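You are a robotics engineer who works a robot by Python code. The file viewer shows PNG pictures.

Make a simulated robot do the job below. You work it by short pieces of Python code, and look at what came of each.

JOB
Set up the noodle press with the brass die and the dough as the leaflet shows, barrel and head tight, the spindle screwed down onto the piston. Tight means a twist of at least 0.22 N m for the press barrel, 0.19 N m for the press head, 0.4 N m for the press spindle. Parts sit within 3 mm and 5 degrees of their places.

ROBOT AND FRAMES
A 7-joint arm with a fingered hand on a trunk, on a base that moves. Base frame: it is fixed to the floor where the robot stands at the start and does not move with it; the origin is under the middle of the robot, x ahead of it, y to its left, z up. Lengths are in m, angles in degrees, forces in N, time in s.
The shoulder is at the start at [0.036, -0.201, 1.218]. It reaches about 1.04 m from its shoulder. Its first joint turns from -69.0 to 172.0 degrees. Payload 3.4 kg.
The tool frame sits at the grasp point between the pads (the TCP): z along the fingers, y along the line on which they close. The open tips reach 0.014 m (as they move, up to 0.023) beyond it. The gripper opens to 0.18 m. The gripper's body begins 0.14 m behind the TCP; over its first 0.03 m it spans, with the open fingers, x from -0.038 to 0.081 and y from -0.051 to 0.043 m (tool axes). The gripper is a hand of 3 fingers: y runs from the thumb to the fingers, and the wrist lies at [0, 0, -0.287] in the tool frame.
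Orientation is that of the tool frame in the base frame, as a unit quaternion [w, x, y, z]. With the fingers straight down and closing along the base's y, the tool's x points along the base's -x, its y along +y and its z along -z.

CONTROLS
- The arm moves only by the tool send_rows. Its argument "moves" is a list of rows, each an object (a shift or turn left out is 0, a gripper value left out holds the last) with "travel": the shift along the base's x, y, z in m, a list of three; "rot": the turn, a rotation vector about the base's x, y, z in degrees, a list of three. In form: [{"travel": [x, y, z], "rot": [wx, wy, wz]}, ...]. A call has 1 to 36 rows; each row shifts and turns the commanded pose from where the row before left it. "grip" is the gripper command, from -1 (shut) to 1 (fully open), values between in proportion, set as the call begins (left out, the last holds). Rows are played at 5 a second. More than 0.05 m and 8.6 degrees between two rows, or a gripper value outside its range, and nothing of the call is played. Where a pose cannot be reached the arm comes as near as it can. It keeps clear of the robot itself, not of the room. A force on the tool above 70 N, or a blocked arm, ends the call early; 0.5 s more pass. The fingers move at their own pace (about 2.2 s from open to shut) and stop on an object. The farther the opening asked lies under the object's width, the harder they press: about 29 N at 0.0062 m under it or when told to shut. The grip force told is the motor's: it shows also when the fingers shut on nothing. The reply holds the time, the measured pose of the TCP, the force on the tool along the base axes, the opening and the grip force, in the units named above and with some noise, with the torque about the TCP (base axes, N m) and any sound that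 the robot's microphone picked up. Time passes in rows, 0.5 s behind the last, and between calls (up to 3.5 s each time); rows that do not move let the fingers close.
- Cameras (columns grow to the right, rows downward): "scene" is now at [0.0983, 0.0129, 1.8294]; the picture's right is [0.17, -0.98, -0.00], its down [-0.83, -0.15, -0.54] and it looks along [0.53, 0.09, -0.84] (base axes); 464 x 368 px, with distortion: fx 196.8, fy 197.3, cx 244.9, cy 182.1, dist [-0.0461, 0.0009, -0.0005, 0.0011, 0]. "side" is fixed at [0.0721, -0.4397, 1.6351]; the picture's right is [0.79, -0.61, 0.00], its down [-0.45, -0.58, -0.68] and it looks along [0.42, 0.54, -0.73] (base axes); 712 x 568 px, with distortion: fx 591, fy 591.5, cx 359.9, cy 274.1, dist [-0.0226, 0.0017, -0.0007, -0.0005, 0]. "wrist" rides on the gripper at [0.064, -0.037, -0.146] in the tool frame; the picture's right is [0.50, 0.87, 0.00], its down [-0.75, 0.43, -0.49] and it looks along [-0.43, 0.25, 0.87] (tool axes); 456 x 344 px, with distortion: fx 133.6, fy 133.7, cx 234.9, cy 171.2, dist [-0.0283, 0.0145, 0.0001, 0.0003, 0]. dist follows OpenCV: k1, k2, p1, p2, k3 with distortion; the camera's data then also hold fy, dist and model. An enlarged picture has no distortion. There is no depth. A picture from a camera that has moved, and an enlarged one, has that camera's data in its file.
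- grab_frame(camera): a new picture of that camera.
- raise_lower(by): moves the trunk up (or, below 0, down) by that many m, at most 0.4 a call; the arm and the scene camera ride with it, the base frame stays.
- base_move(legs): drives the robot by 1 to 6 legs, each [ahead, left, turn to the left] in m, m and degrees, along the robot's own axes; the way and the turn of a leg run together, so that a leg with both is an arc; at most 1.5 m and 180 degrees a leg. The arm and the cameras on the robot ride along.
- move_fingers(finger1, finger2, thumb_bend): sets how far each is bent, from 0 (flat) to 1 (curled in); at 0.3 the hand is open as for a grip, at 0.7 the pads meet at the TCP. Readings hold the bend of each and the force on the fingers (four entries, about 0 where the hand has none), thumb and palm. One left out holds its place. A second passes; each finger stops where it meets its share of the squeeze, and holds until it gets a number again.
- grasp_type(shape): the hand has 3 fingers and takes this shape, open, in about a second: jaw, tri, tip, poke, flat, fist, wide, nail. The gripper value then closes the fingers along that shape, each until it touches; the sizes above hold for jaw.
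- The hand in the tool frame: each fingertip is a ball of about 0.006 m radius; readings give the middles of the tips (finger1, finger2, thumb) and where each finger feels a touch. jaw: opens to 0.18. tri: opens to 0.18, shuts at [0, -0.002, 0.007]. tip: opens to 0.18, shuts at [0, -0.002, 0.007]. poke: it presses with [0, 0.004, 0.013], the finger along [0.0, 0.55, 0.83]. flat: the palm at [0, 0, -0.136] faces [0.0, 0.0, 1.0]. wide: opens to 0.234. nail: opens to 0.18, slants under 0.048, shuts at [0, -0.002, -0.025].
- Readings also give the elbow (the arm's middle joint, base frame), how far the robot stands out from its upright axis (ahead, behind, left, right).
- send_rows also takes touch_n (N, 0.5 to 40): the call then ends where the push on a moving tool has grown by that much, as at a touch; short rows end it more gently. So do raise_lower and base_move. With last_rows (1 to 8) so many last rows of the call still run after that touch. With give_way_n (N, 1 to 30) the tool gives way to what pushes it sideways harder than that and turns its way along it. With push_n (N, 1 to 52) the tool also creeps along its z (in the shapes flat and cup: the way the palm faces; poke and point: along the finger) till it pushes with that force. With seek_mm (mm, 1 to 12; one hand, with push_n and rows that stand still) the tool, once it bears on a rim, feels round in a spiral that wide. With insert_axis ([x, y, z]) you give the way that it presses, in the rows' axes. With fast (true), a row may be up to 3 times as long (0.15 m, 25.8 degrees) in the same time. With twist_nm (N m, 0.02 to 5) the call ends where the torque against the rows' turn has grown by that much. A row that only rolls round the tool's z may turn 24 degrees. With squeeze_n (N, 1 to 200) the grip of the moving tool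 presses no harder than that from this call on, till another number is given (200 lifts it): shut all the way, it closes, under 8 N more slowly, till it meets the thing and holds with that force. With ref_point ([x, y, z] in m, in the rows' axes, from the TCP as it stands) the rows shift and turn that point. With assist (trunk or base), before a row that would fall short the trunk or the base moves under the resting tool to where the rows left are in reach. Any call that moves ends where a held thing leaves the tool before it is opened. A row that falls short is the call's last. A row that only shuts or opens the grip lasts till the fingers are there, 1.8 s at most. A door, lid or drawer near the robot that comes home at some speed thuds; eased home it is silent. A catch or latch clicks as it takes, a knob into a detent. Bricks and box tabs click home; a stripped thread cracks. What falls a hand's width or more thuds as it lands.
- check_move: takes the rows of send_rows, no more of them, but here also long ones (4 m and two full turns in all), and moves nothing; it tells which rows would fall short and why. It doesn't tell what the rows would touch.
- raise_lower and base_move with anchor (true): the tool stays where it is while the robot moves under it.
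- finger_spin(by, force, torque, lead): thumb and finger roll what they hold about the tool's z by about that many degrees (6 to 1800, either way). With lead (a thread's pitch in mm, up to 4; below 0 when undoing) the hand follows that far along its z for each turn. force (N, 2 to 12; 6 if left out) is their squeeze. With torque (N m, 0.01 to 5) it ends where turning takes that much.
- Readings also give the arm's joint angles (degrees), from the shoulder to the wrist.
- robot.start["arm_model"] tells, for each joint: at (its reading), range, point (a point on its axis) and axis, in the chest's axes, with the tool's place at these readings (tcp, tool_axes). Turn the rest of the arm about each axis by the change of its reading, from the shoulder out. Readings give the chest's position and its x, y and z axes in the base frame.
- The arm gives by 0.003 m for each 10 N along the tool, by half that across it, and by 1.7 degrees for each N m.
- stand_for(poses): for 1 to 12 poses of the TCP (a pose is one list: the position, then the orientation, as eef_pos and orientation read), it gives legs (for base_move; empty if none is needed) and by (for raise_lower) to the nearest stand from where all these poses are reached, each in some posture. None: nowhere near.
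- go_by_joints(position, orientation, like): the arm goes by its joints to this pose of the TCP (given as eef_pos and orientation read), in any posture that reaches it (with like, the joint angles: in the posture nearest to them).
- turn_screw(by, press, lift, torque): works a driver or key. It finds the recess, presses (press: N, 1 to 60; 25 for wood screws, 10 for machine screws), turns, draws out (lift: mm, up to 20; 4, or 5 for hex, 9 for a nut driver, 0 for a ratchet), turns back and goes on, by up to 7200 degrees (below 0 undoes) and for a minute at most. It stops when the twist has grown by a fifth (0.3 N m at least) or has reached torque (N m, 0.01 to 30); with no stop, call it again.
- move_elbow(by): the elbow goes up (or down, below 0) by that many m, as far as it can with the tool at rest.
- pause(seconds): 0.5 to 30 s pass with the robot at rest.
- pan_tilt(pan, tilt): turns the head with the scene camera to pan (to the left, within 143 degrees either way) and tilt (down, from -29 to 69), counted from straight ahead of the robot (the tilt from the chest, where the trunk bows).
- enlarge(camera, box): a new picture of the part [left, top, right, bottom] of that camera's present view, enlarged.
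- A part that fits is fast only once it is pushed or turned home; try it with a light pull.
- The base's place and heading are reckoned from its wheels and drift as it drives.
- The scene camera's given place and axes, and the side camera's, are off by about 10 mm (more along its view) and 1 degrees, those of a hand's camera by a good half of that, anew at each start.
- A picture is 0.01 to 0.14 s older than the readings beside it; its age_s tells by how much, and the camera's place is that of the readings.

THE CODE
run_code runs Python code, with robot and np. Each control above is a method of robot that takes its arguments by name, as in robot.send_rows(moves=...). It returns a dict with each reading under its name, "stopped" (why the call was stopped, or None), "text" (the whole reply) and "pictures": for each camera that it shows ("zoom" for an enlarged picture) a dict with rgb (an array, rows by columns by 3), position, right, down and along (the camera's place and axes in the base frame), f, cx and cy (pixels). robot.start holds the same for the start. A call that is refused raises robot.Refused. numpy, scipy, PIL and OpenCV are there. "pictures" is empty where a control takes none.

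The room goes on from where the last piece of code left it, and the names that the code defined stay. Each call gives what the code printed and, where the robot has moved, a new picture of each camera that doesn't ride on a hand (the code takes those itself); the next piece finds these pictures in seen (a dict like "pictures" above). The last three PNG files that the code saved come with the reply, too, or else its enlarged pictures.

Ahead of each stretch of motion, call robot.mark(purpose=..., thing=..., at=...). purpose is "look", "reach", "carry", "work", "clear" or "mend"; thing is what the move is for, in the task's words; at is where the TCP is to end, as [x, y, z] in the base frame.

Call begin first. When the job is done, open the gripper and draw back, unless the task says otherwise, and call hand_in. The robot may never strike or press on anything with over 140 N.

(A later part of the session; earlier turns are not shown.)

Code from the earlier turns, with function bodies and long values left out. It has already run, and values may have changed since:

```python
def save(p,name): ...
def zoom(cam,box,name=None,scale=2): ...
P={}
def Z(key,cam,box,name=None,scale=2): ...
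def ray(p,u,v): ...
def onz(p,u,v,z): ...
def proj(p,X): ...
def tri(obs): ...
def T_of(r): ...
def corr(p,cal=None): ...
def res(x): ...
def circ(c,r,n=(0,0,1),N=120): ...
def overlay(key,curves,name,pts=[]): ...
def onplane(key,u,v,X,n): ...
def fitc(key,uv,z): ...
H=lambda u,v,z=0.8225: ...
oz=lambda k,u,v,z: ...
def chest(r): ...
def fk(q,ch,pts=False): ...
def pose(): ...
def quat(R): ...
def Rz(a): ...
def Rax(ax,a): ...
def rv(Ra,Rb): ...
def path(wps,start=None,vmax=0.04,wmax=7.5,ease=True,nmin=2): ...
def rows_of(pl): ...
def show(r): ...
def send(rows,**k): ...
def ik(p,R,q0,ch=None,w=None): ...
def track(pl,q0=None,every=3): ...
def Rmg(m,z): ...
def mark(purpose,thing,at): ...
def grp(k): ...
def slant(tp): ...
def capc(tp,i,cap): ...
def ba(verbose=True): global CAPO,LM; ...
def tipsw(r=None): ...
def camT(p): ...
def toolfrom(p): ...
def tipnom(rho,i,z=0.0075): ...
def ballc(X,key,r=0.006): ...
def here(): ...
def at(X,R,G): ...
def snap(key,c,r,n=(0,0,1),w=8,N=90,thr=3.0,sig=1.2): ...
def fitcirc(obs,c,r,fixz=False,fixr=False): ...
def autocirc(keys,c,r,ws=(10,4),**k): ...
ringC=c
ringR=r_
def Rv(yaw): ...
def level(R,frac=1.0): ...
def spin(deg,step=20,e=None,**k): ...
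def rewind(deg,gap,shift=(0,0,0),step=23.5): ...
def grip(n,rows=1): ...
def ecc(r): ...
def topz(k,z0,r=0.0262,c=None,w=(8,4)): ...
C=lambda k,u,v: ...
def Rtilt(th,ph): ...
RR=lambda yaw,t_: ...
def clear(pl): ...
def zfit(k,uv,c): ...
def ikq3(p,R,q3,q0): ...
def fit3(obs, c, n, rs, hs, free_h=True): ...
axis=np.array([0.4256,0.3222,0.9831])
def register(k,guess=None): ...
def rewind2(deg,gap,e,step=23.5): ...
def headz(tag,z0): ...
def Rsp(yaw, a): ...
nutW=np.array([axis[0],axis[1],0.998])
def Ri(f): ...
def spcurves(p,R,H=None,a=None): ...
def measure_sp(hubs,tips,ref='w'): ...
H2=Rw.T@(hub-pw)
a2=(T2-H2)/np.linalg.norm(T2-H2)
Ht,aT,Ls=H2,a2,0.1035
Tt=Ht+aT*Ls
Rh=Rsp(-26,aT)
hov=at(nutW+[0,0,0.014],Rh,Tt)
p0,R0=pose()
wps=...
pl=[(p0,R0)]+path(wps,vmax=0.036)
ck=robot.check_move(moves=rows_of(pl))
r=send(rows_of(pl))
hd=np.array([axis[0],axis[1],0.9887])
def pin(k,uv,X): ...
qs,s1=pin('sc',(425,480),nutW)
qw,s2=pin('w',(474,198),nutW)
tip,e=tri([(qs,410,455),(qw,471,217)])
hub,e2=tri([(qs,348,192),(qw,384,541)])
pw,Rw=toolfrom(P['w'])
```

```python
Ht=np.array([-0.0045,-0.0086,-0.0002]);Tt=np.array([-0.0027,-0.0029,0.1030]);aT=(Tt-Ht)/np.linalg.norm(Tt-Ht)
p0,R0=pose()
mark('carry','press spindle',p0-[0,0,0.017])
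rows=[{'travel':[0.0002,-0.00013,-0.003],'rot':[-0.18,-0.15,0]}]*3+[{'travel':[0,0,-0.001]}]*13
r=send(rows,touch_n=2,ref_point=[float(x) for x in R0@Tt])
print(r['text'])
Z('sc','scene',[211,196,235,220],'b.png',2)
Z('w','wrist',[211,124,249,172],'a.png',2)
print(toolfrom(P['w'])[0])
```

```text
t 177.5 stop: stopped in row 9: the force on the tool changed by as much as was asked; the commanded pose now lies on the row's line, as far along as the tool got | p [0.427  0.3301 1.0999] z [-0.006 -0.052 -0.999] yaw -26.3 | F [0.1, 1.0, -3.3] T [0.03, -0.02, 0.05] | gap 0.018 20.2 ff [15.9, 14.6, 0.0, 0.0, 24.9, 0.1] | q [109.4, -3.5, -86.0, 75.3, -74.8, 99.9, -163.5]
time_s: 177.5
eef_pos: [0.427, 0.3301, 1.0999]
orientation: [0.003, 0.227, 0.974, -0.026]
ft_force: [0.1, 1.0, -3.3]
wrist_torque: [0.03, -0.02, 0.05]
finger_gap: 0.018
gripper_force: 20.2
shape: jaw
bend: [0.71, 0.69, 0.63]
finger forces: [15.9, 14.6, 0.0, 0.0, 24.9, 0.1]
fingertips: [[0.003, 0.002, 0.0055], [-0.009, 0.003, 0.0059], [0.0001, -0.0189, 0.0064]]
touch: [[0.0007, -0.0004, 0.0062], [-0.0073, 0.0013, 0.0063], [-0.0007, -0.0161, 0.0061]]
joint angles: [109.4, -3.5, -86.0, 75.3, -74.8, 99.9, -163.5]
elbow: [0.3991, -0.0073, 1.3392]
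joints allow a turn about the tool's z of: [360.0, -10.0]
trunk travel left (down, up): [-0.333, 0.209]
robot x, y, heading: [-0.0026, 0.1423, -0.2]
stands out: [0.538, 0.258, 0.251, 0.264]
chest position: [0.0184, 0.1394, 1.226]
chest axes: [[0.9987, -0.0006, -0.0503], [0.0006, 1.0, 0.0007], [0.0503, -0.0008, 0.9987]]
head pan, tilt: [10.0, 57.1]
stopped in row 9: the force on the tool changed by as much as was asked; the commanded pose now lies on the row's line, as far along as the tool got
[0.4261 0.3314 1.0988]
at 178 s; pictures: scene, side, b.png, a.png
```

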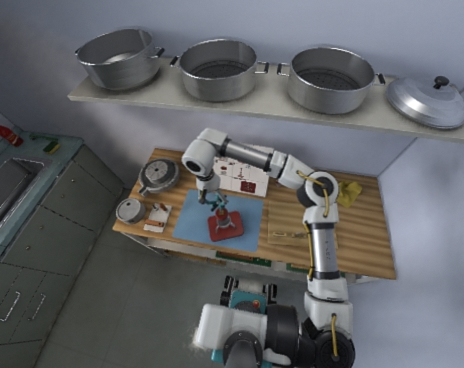

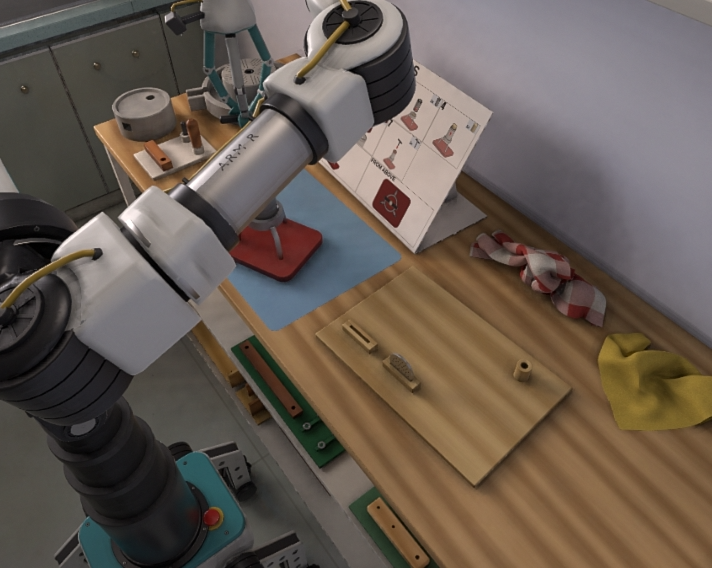

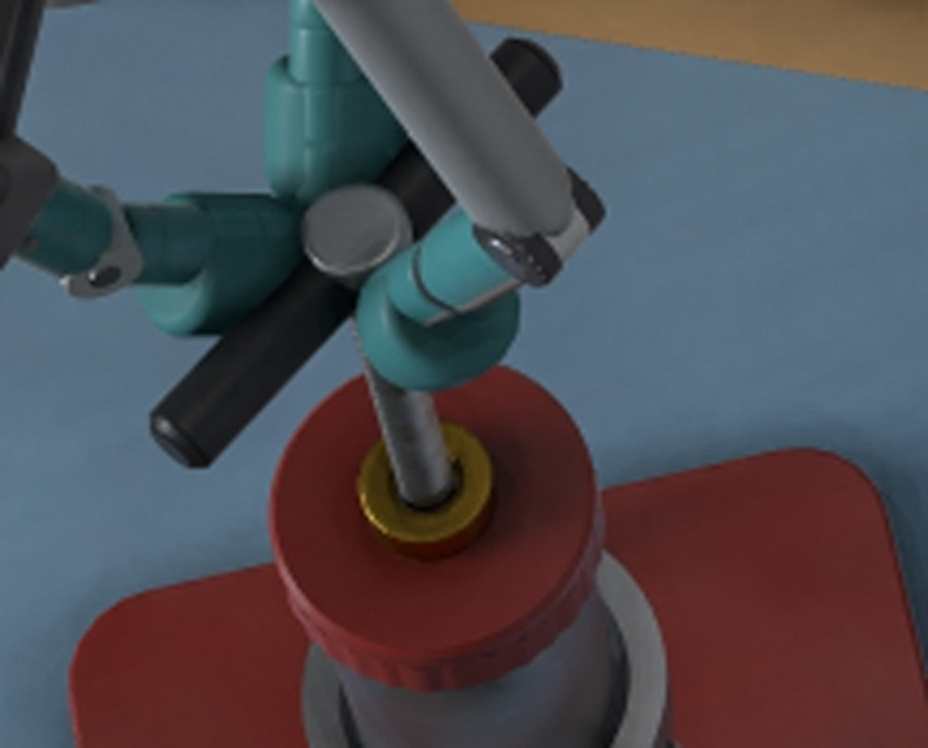

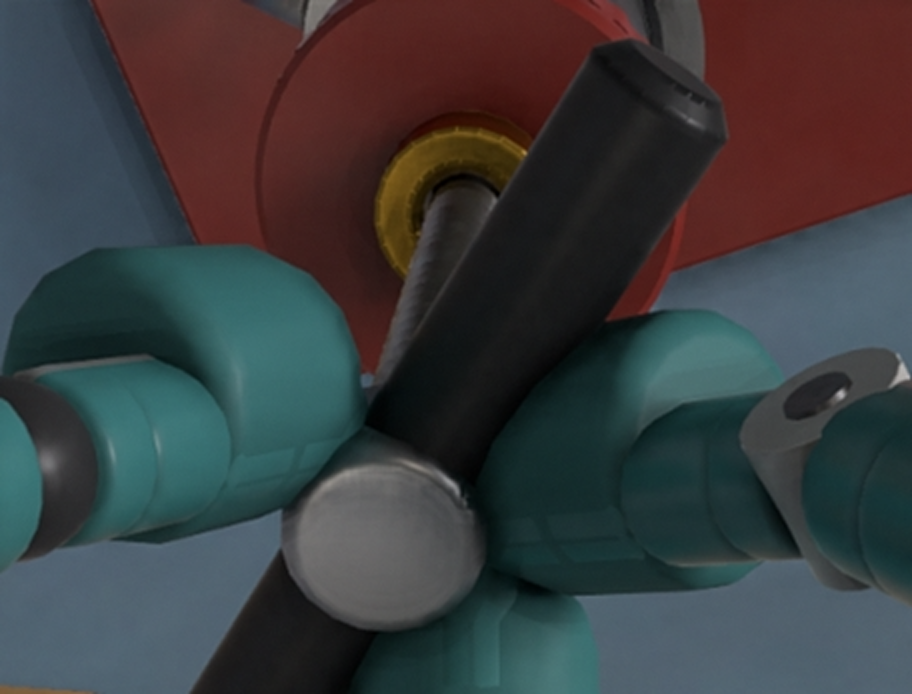

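```python
a=autocirc(['sc'],nutW,0.012,fixz=True,fixr=True,ws=(6,3));print(a)
uvs=proj(corr(P['sc']),a[0])[0]
a=autocirc(['w'],oz('w',468,215,0.998),0.012,fixz=True,fixr=True,ws=(6,3));print(a)
uvw=proj(corr(P['w']),a[0])[0];print(uvs,uvw)
qs,s1=pin('sc',uvs,nutW);qw,s2=pin('w',uvw,nutW);print(s1,s2)
hub,e2=tri([(qs,356,230),(qw,383,540)]);print(hub-nutW,e2)
pw,Rw=toolfrom(P['w'])
o,d=ray(*C('w',383,540));o=Rw.T@(o-pw);d=Rw.T@d;X=o+d*(-0.0002-o[2])/d[2];print(X,pw+Rw@X+s2-nutW)
overlay('w',[circ(a[0],0.012)],'a.png')
```

```text
(array([0.4257, 0.3225, 0.998 ]), 0.012, 0.0930682501247438)
(array([0.4264, 0.322 , 0.998 ]), 0.012, 0.07683015711100992)
[423.8755 479.6371] [468.9896 220.4381]
[-0.0001 -0.0003 -0.0001] [-0.0008  0.0002 -0.0002]
[-0.0002 -0.0004  0.1021] [0.0003, 0.0003]
[-0.0045 -0.0087 -0.0002] [-0.0001 -0.0005  0.1013]
at 178 s; pictures: a.png
```

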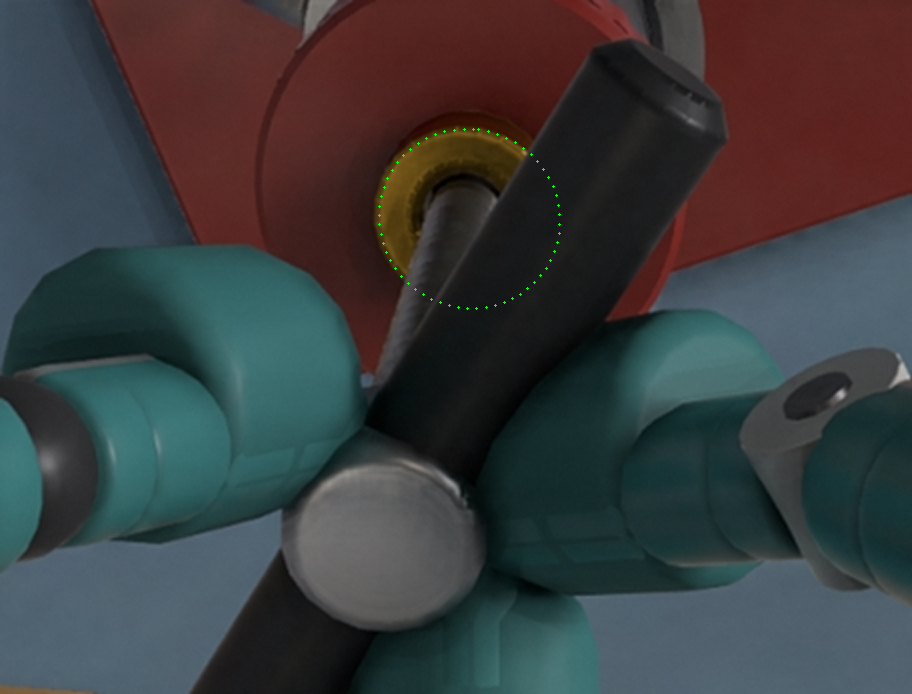

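```python
p0,R0=pose();z_start=(p0+R0@Ht)[2]
mark('work','press spindle',nutW+[0,0,0.098])
rows=[{'rot':[0,0,-5]}]+[{'rot':[0,0,-8.5]}]*35
r=send(rows,push_n=2.5,insert_axis=[0,0,-1],twist_nm=0.2,ref_point=[float(x) for x in R0@Ht])
print(r['text'])
Z('sc','scene',[211,196,235,220],'b.png',2)
Z('w','wrist',[211,124,249,172],'a.png',2)
pw,Rw=toolfrom(P['w']);print(pw+Rw@Ht, z_start)
```

```text
t 185.3 stop: None | p [0.4178 0.3254 1.0958] z [ 0.04  -0.03  -0.999] yaw 31.6 | F [-1.2, 2.2, 1.7] T [0.08, 0.01, 0.04] | gap 0.0185 20.5 ff [14.2, 17.9, 0.1, 0.0, 23.7, 0.0] | q [132.3, -3.5, -113.1, 83.3, -48.9, 75.8, 131.3]
time_s: 185.3
eef_pos: [0.4178, 0.3254, 1.0958]
orientation: [0.015, -0.272, 0.962, -0.02]
ft_force: [-1.2, 2.2, 1.7]
wrist_torque: [0.08, 0.01, 0.04]
finger_gap: 0.0185
gripper_force: 20.5
shape: jaw
bend: [0.71, 0.69, 0.63]
finger forces: [14.2, 17.9, 0.1, 0.0, 23.7, 0.0]
fingertips: [[0.0026, 0.0015, 0.0053], [-0.009, 0.003, 0.0059], [0.0001, -0.0189, 0.0064]]
touch: [[0.0012, -0.0019, 0.0062], [-0.0073, -0.0004, 0.0071], [-0.0013, -0.0163, 0.0061]]
joint angles: [132.3, -3.5, -113.1, 83.3, -48.9, 75.8, 131.3]
elbow: [0.3385, -0.0108, 1.4604]
joints allow a turn about the tool's z of: [70.0, -310.0]
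trunk travel left (down, up): [-0.333, 0.209]
robot x, y, heading: [-0.0026, 0.1423, -0.2]
stands out: [0.516, 0.258, 0.25, 0.265]
chest position: [0.0188, 0.139, 1.2265]
chest axes: [[0.9988, -0.0007, -0.0496], [0.0007, 1.0, 0.0004], [0.0496, -0.0004, 0.9988]]
head pan, tilt: [10.0, 57.1]
[0.4261 0.323  1.0969] 1.1006025543266493
at 185 s; pictures: scene, side, b.png, a.png
```

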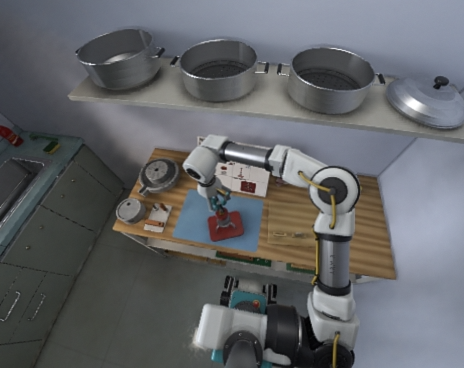

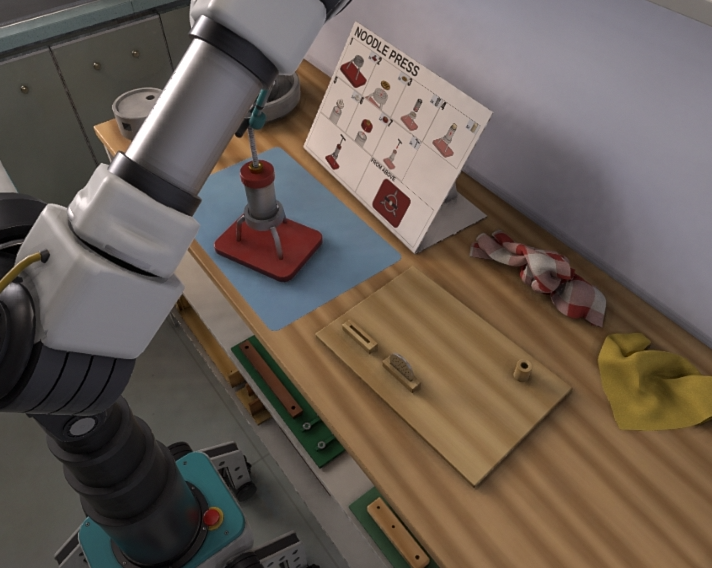

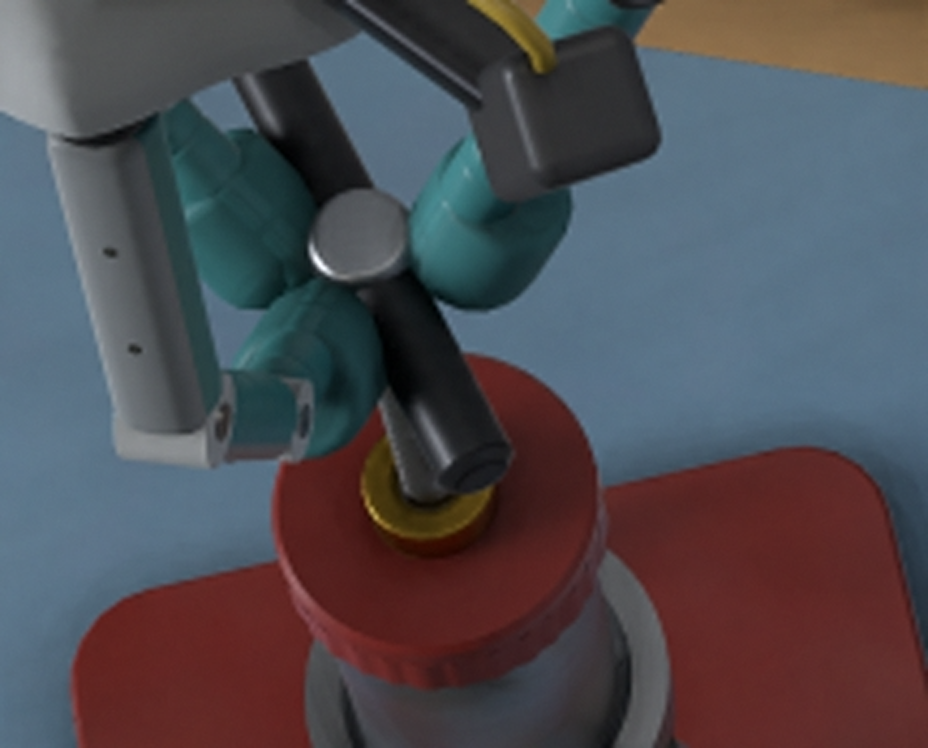

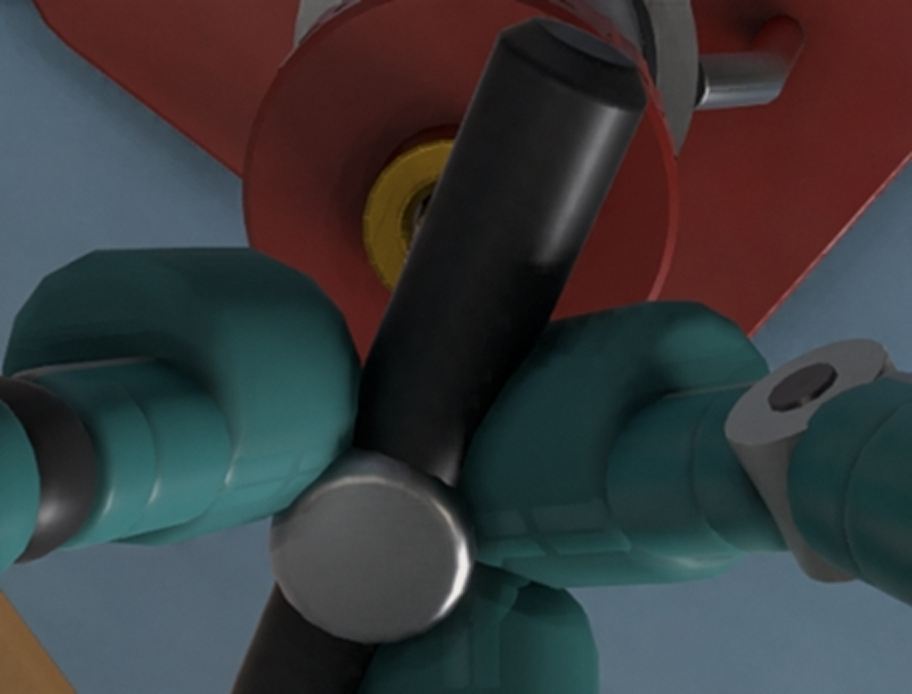

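```python
Z('sd','side',[205,100,305,195],'c.png',2)
a=autocirc(['sc'],nutW,0.012,fixz=True,fixr=True,ws=(6,3));print(a)
uvs=proj(corr(P['sc']),a[0])[0]
qs,s1=pin('sc',uvs,nutW)
def on_axis(q,uv,c=None):
    c=nutW if c is None else c
    o,d=ray(q,*uv);t=((c[:2]-o[:2])@d[:2])/(d[:2]@d[:2]);X=o+d*t;return X[2],(X-c)[:2]
print(uvs,on_axis(qs,(359,235)))
print('before',on_axis(qs,(356+uvs[0]-423.9,230+uvs[1]-479.6)))
```

```text
(array([0.4258, 0.3225, 0.998 ]), 0.012, 0.08377533949761873)
[426.9423 476.7027] (np.float64(1.0972091173842193), array([-0.    ,  0.0001]))
before (np.float64(1.0999146923329017), array([ 0.0001, -0.0002]))
at 185 s; pictures: c.png
```

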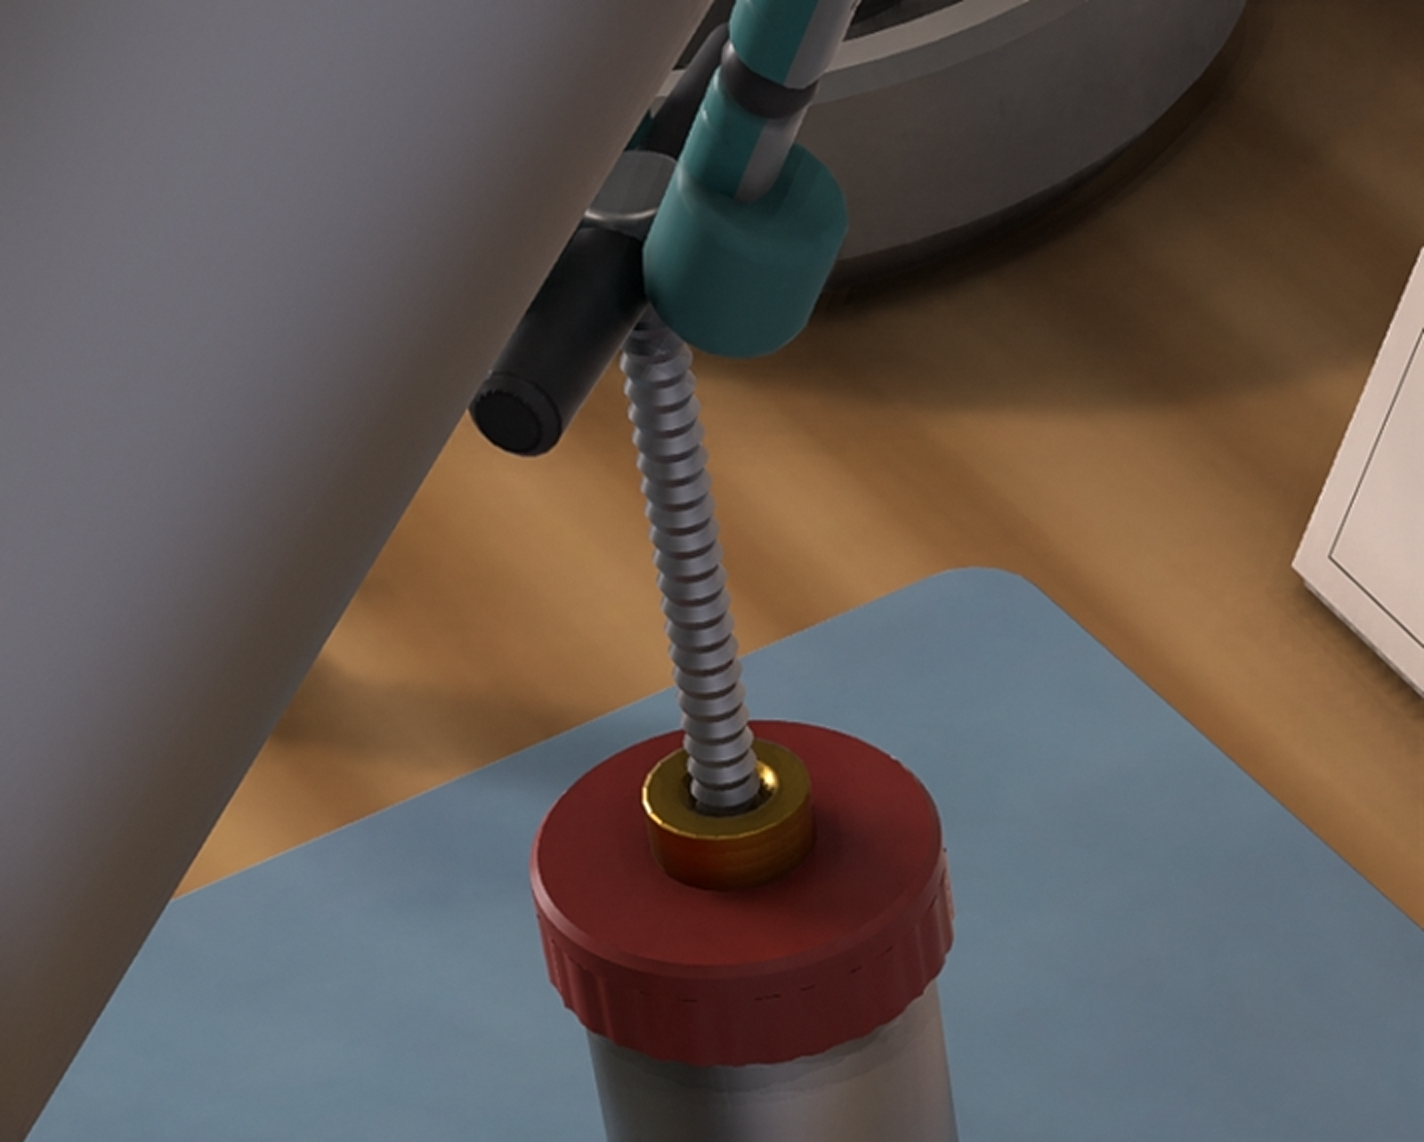

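```python
qd,s3=pin('sd',(727,788),nutW);print(s3,on_axis(qd,(634,187)))
def oz2(q,uv,z):
    o,d=ray(q,*uv);return o+d*(z-o[2])/d[2]
for q,uv in [(qd,(507,423)),(qs,(478,469))]:
    v=oz2(q,uv,1.090)-nutW;print(np.linalg.norm(v[:2]),np.degrees(np.arctan2(v[1],v[0]))%180)
print(tri([(qd,507,423),(qs,478,469)]))
e=lambda d: np.array([np.cos(np.radians(d)),np.sin(np.radians(d)),0.])
AXc=np.array([0.4257,0.3226,0.])
GAP=0.106;RHO=GAP/2+0.006;RC=0.035
def crankpose(th,yaw,zbar,rho=RHO,rc=RC):
    # finger2's tip on the circle round the spindle, 2 mm under the bar's axis
    tipw=AXc+rc*e(th)+[0,0,zbar-0.002]
    return tipw-rho*e(yaw+30)+[0,0,0.0075],Rv(yaw)
def crank(th0,th1,y0,y1,z0,n,pitch=0.004):
    k=np.arange(n);w=np.minimum(1,np.minimum((k+1)/2.5,(n-k)/2.5));s=np.r_[0,np.cumsum(w)/w.sum()]
    return [crankpose(th0+(th1-th0)*a,y0+(y1-y0)*a,z0+pitch*(th1-th0)*a/360) for a in s]
plA=crank(64,64-484,31.6,31.6+135,1.090,20);plB=crank(64-484,30-1080,166.6,330,1.090-0.004*484/360,24)
full=plA+plB[1:]
print(np.array([p for p,R in full]).round(3))
print(max(np.linalg.norm(r_['travel']) for r_ in rows_of(full)),max(np.linalg.norm(r_['rot']) for r_ in rows_of(full)))
track([pose()]+full,every=4);print(clear(full))
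```

```text
[-0.0001  0.0006  0.0007] (np.float64(1.097660369049187), array([ 0.0005, -0.0002]))
0.044457850506409914 37.28982031092076
0.04339530229624801 38.440359552153325
(array([0.3909, 0.2952, 1.0902]), [0.0006, 0.0006])
[[0.413 0.302 1.096]
 [0.421 0.297 1.095]
 [0.435 0.286 1.095]
 [0.448 0.269 1.095]
 [0.453 0.252 1.095]
 [0.452 0.238 1.094]
 [0.446 0.231 1.094]
 [0.438 0.232 1.094]
 [0.43  0.24  1.093]
 [0.426 0.256 1.093]
 [0.428 0.276 1.093]
 [0.437 0.296 1.093]
 [0.451 0.315 1.092]
 [0.469 0.328 1.092]
 [0.489 0.335 1.092]
 [0.505 0.335 1.091]
 [0.516 0.33  1.091]
 [0.52  0.322 1.091]
 [0.515 0.314 1.09 ]
 [0.506 0.31  1.09 ]
 [0.5   0.309 1.09 ]
 [0.493 0.309 1.09 ]
 [0.477 0.313 1.09 ]
 [0.457 0.325 1.089]
 [0.441 0.343 1.089]
 [0.431 0.365 1.089]
 [0.429 0.386 1.088]
 [0.433 0.403 1.088]
 [0.442 0.412 1.088]
 [0.452 0.413 1.088]
 [0.458 0.404 1.087]
 [0.459 0.39  1.087]
 [0.451 0.372 1.087]
 [0.435 0.356 1.086]
 [0.414 0.344 1.086]
 [0.39  0.339 1.086]
 [0.368 0.342 1.085]
 [0.352 0.35  1.085]
 [0.344 0.361 1.085]
 [0.345 0.371 1.084]
 [0.354 0.376 1.084]
 [0.368 0.374 1.084]
 [0.383 0.363 1.083]
 [0.393 0.349 1.083]
 [0.397 0.34  1.083]]
0.024469326966491237 7.336956521739169
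0 [ 132.   -3. -113.   83.  -49.   76.  131.] elbow [ 0.34 -0.01  1.46] wrist [0.41 0.33 1.38]  
4 [ 128.    6. -112.   86.  -53.   78.  111.] elbow [ 0.36 -0.07  1.44] wrist [0.45 0.27 1.38]  
8 [ 125.   12. -108.   92.  -58.   80.   84.] elbow [ 0.36 -0.12  1.42] wrist [0.44 0.23 1.38]  
12 [ 121.    4. -103.   83.  -60.   83.   58.] elbow [ 0.38 -0.06  1.4 ] wrist [0.44 0.3  1.38]  
16 [ 116.   -4. -102.   63.  -63.   89.   19.] elbow [ 0.39 -0.    1.37] wrist [0.51 0.34 1.38]  
20 [ 115.   -0. -100.   68.  -66.   90.   -8.] elbow [ 0.39 -0.03  1.36] wrist [0.51 0.31 1.38]  
24 [115.  -0. -97.  75. -67.  90. -19.] elbow [ 0.39 -0.03  1.37] wrist [0.46 0.32 1.38]  
28 [113. -12. -94.  64. -68.  92. -46.] elbow [0.38 0.05 1.35] wrist [0.43 0.4  1.38]  
32 [111. -11. -92.  62. -71.  93. -78.] elbow [0.39 0.04 1.34] wrist [0.46 0.39 1.37]  
36 [111.  -2. -89.  83. -72.  93. -94.] elbow [ 0.4  -0.02  1.34] wrist [0.39 0.34 1.37]  
40 [ 110.   -7.  -86.   84.  -74.   94. -117.] elbow [0.4  0.02 1.34] wrist [0.35 0.37 1.37]  
44 [ 107.   -4.  -85.   81.  -76.   96. -151.] elbow [ 0.4  -0.    1.32] wrist [0.39 0.35 1.37]  
45 [ 107.   -2.  -85.   82.  -77.   97. -154.] elbow [ 0.41 -0.01  1.32] wrist [0.4  0.34 1.37]  
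0.22417369367912748
at 185 s; pictures: none, as the robot has not moved
```

```python
tgt=crankpose(66,31.6,1.090)
mark('work','press spindle',tgt[0])
pl=[pose()]+path([tgt],vmax=0.008)
r=send([{}]*2+rows_of(pl),grip=GAP/0.09-1)
print(r['fingertips']);tw=tipsw();v=tw-AXc;print(np.linalg.norm(v[:,:2],axis=1),np.degrees(np.arctan2(v[:,1],v[:,0])),tw[:,2])
Z('sc','scene',[200,185,250,235],'b.png',2)
Z('sd','side',[205,85,305,195],'c.png',1)
Z('w','wrist',[175,100,295,200],'a.png',2)
```

```text
t 188.8 stop: None | p [0.4133 0.3025 1.0965] z [ 0.006 -0.007 -1.   ] yaw 31.7 | F [0.3, -0.3, 0.3] T [-0.03, -0.04, -0.01] | gap 0.1062 0.0 ff [0.1, 0.1, 0.0, 0.1, 0.1, 0.0] | q [131.7, 1.0, -112.9, 87.4, -48.8, 75.0, 130.8]
[[0.0515, 0.0301, 0.0083], [-0.0499, 0.03, 0.0076], [-0.0002, -0.0597, 0.0078]]
[0.0752 0.0347 0.0734] [-163.3014   65.5681  -74.856 ] [1.0879 1.0887 1.0892]
at 189 s; pictures: scene, side, b.png, c.png, a.png
```

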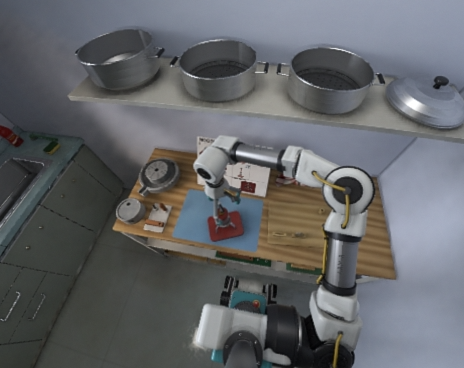

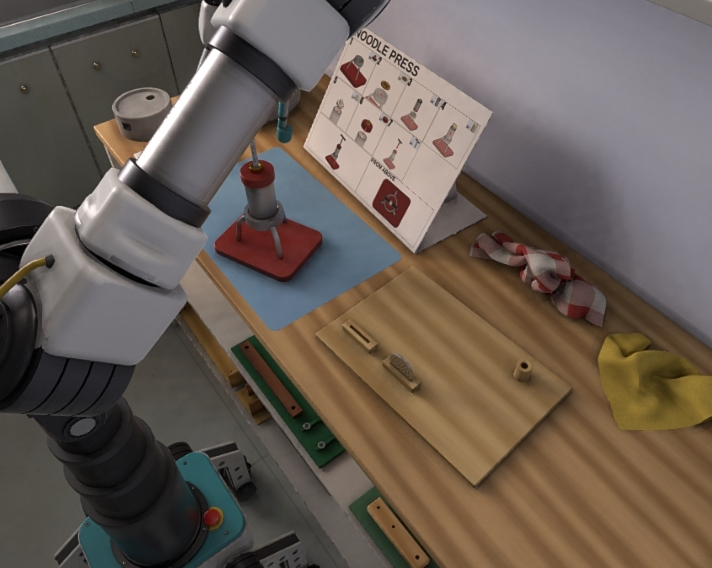

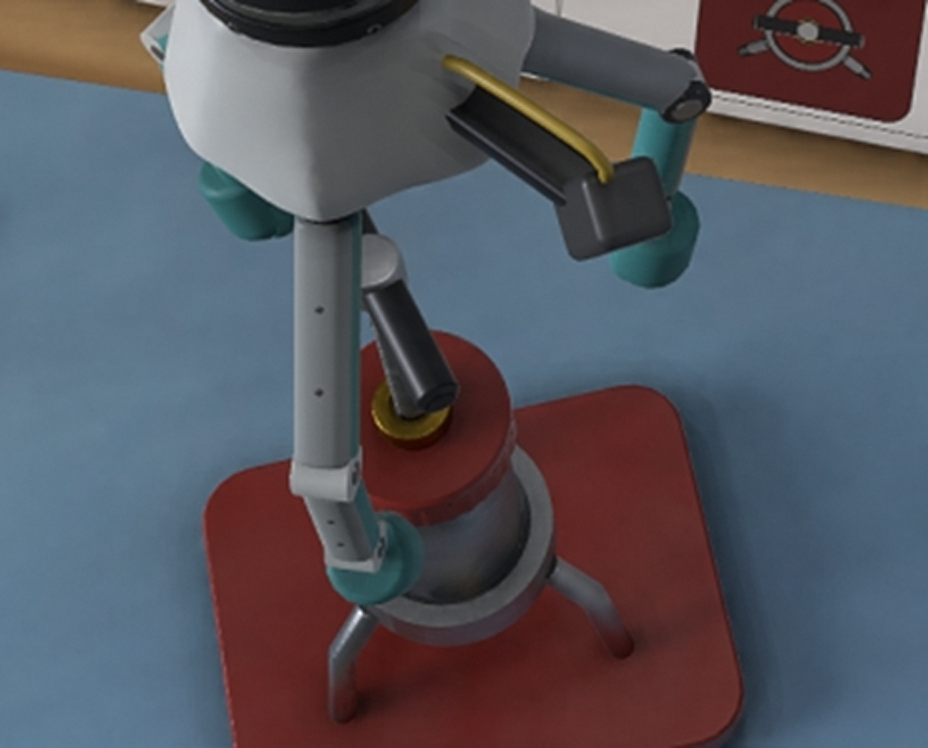

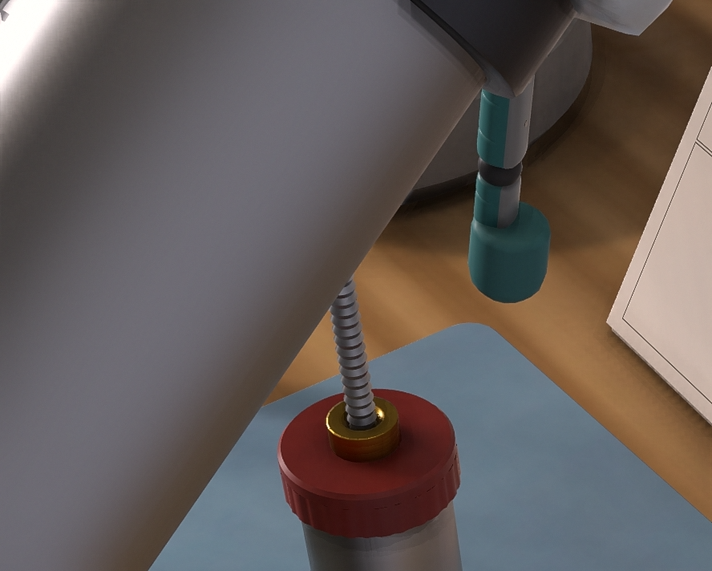

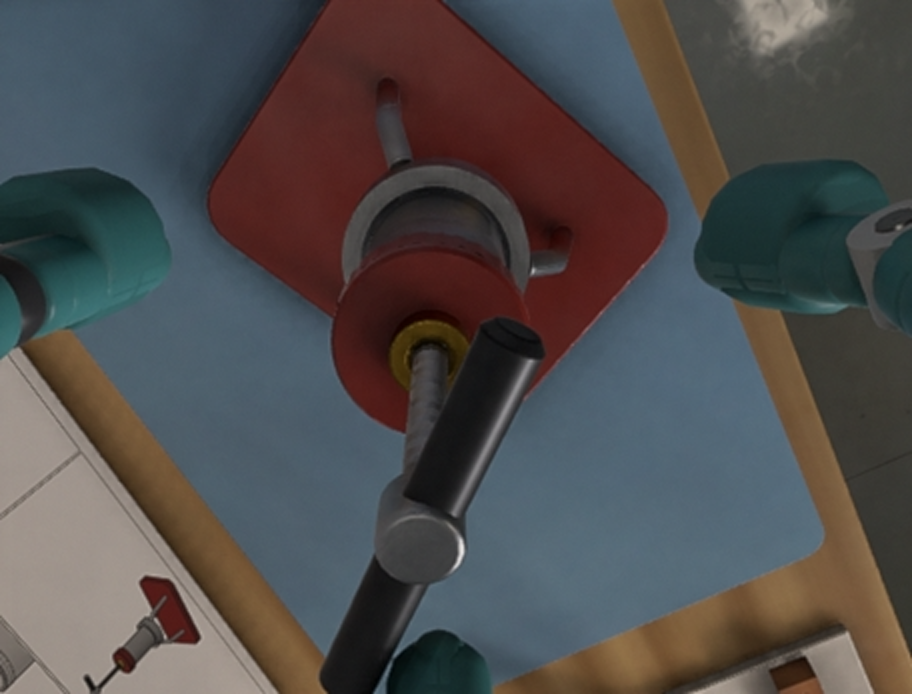

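```python
plA=crank(66,-180,31.6,150,1.090,17)
print(max(np.linalg.norm(r_['rot']) for r_ in rows_of(plA)))
mark('work','press spindle',plA[-1][0])
r=send(rows_of(plA))
def tipinfo():
    tw=tipsw();v=tw-AXc;print('r',np.linalg.norm(v[:,:2],axis=1),'th',np.degrees(np.arctan2(v[:,1],v[:,0])).round(1),'z',tw[:,2])
tipinfo();print(plA[-1][0],r['elbow'])
Z('sc','scene',[200,185,250,235],'b.png',2)
Z('sd','side',[205,100,305,195],'c.png',2)
Z('w','wrist',[175,110,295,240],'a.png',2)
```

```text
7.688311688311721
t 192.7 stop: None | p [0.4494 0.3216 1.0928] z [-0.002  0.009 -1.   ] yaw -210.1 | F [-0.2, -1.4, 0.7] T [-0.01, 0.04, 0.12] | gap 0.1075 0.0 ff [0.1, 1.6, 0.0, 0.0, 0.0, 0.0] | q [117.6, 0.1, -97.6, 76.8, -64.4, 88.5, 14.8]
r [0.0749 0.0381 0.0738] th [ -44.8 -178.    43.5] z [1.084  1.0856 1.0854]
[0.4497 0.3226 1.0928] [0.3895, -0.0299, 1.3744]
at 193 s; pictures: scene, side, b.png, c.png, a.png
```

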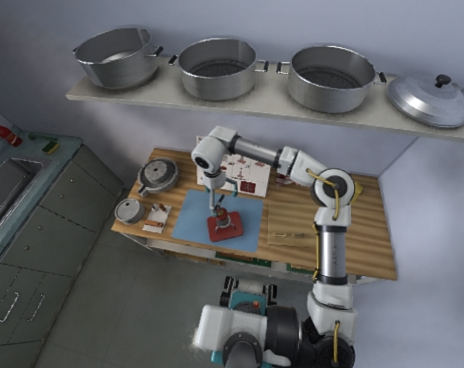

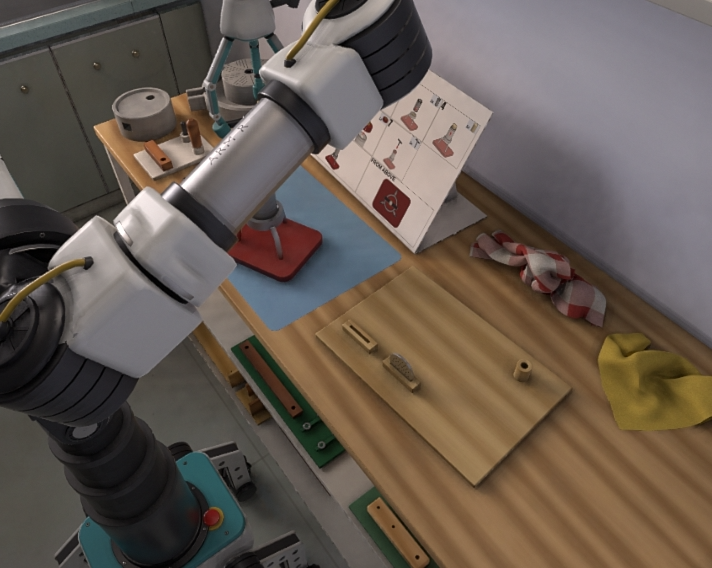

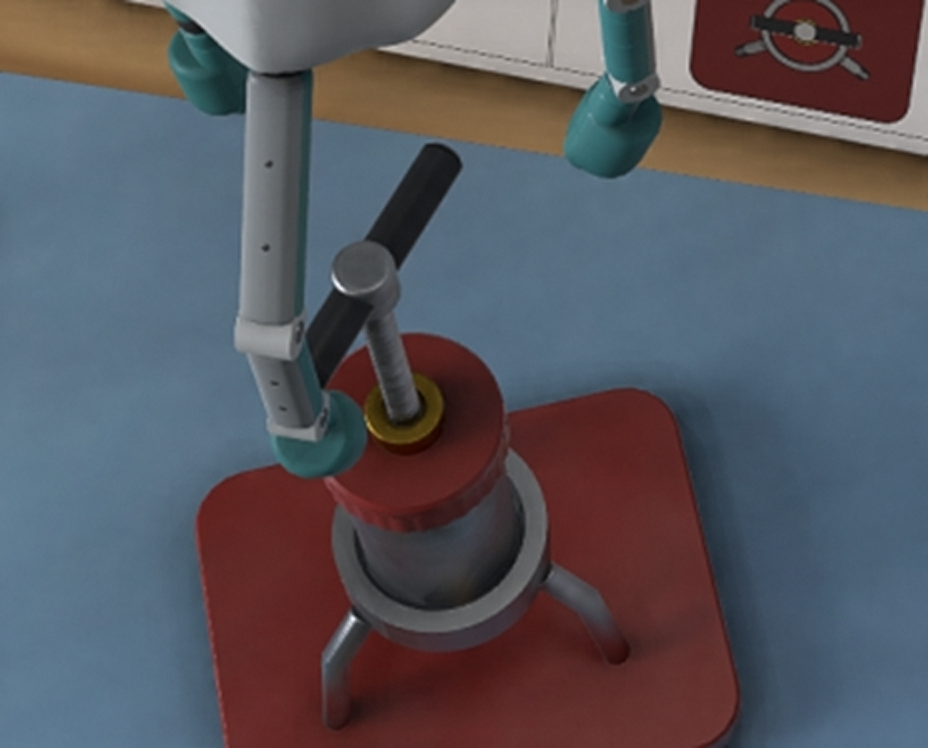

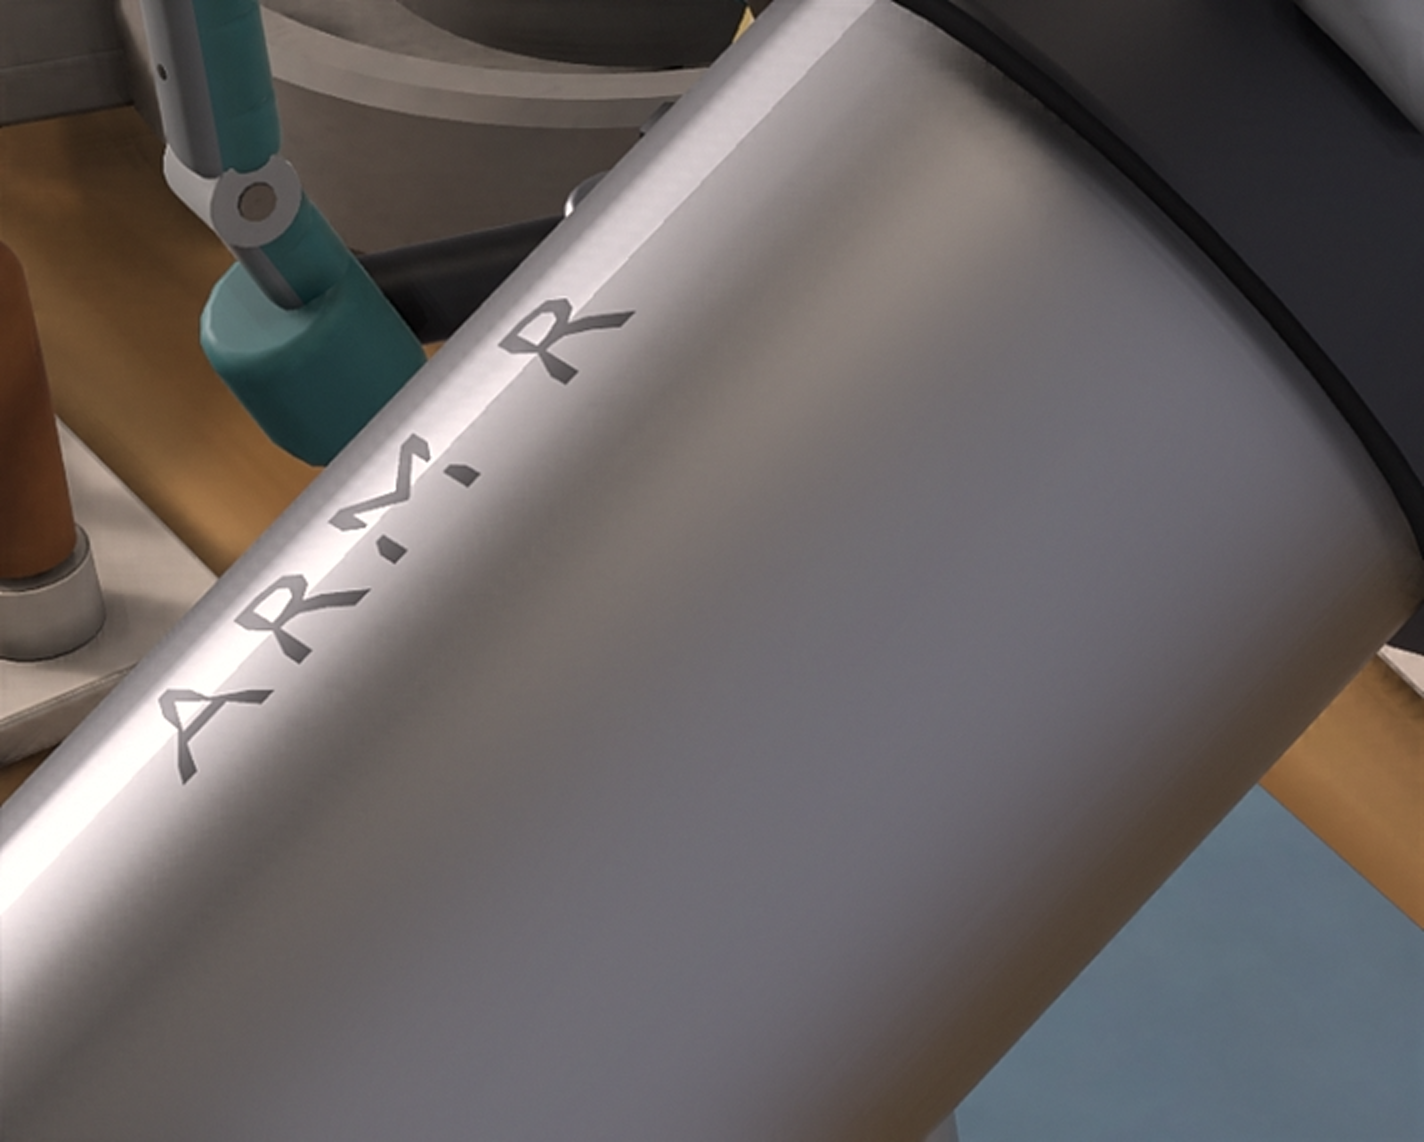

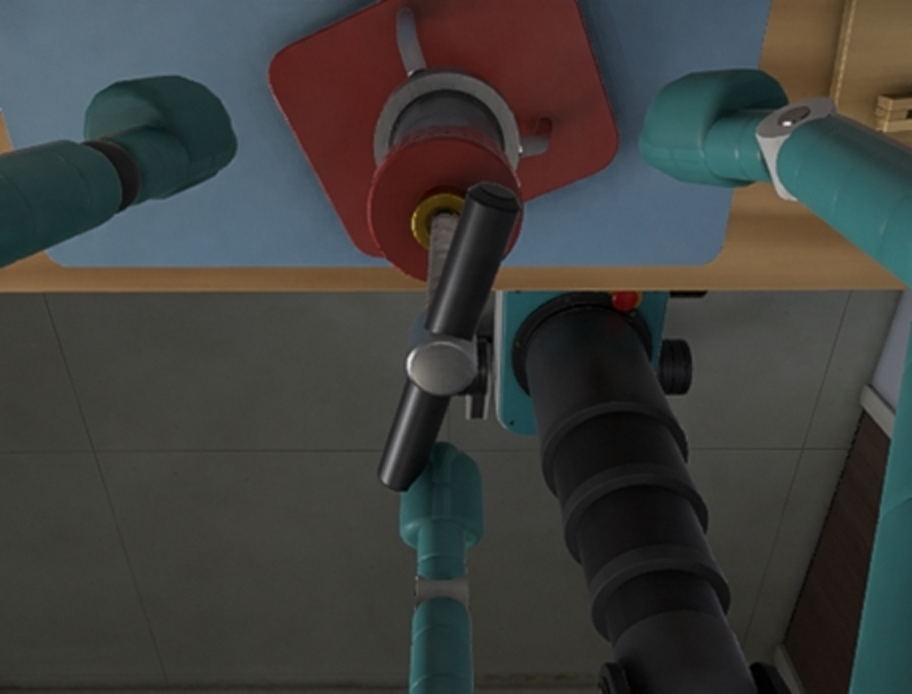

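```python
def hubz(zg,box=[211,196,235,220],name='b.png'):
    Z('sc','scene',box,None,2)
    a=autocirc(['sc'],nutW,0.012,fixz=True,fixr=True,ws=(14,6,3))
    h=autocirc(['sc'],a[0]-[0,0,0.0093],0.0295,fixz=True,fixr=True,ws=(6,3))
    b=autocirc(['sc'],np.r_[a[0][:2],zg],0.0087,fixz=True,fixr=True,ws=(12,6,3))
    q=corr(P['sc']);uv=proj(q,b[0])[0]
    print('nut',a[0],a[2],'head',h[0],'hub',on_axis(q,uv,a[0]),b[2])
    overlay('sc',[circ(a[0],0.012),circ(b[0],0.0087)],name)
hubz(1.0945)
Z('sd','side',[205,200,335,295],'c.png',1)
print(autocirc(['sd'],ringC,ringR,fixz=True,fixr=True,ws=(12,4)))
old=seen['side']['rgb'];print([k for k in P.keys()])
```

```text
nut [0.4256 0.3224 0.998 ] 0.10338554994856856 head [0.4252 0.3218 0.9887] hub (np.float64(1.0945678669780932), array([-0.,  0.])) 0.06642028834376573
(array([0.4253, 0.3208, 0.8964]), np.float64(0.035979542223987415), 0.005193395058042394)
['sd1', 'sd2', 'sd3', 'sc1', 'sc2', 'w1', 'sd4', 'sc3', 'w2', 't1', 't2', 't3', 'die_s', 'die_c', 'ring_s', 'w3', 'sc4', 'sd5', 'w4', 'sc5', 'sd6', 'shelf', 'ring_c', 'wb1', 'leaf', 'sb1', 'wb2', 'wb3', 'wb4', 'wc1', 'sc_1', 'wd1', 'sd_1', 'wd2', 'we1', 'se_1', 'wf1', 'sf_1', 'cf_1', 'wg1', 'sg_1', 'cg_1', 'wg2', 'sg_2', 'wg3', 'sg_3', 'wh1', 'sh_1', 'wh2', 'wi1', 'si_1', 'ci_1', 'wi2', 'si_2', 'si_3', 'ci_3', 'si_4', 'si_5', 'ci_5', 'si_6', 'ci_6', 'sj_1', 'cj_1', 'sj_2', 'wk1', 'sk_1', 'ck_1', 'sk_2', 'wk2', 'wk3', 'wl1', 'sl_1', 'cl_1', 'wl2', 'sl_2', 'wl3', 'cl_3', 'sp_1', 'cp_1', 'cm_0', 'cm_1', 'cm_2', 'cm_3', 'wm_1', 'sm_1', 'wn1', 'wn2', 'cn_2', 'wn3', 'wn4', 'sn_4', 'wo1', 'so_1', 'co_1', 'wo2', 'co_2', 'wo3', 'wo4', 'co_4', 'wo5', 'co_5', 'so_5', 'co_6', 'wp1', 'wp2', 'wq1', 'sq_1', 'cq_1', 'sq_2', 'wq2', 'sq_3', 'wq3', 'sq4', 'wq4', 'sq5', 'wq5', 'sq6', 'wq6', 'cq_6',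 'sr_1', 'cr_1', 'ws1', 'ss_2', 'w', 'sd', 'sc']
at 193 s; pictures: b.png, c.png
```

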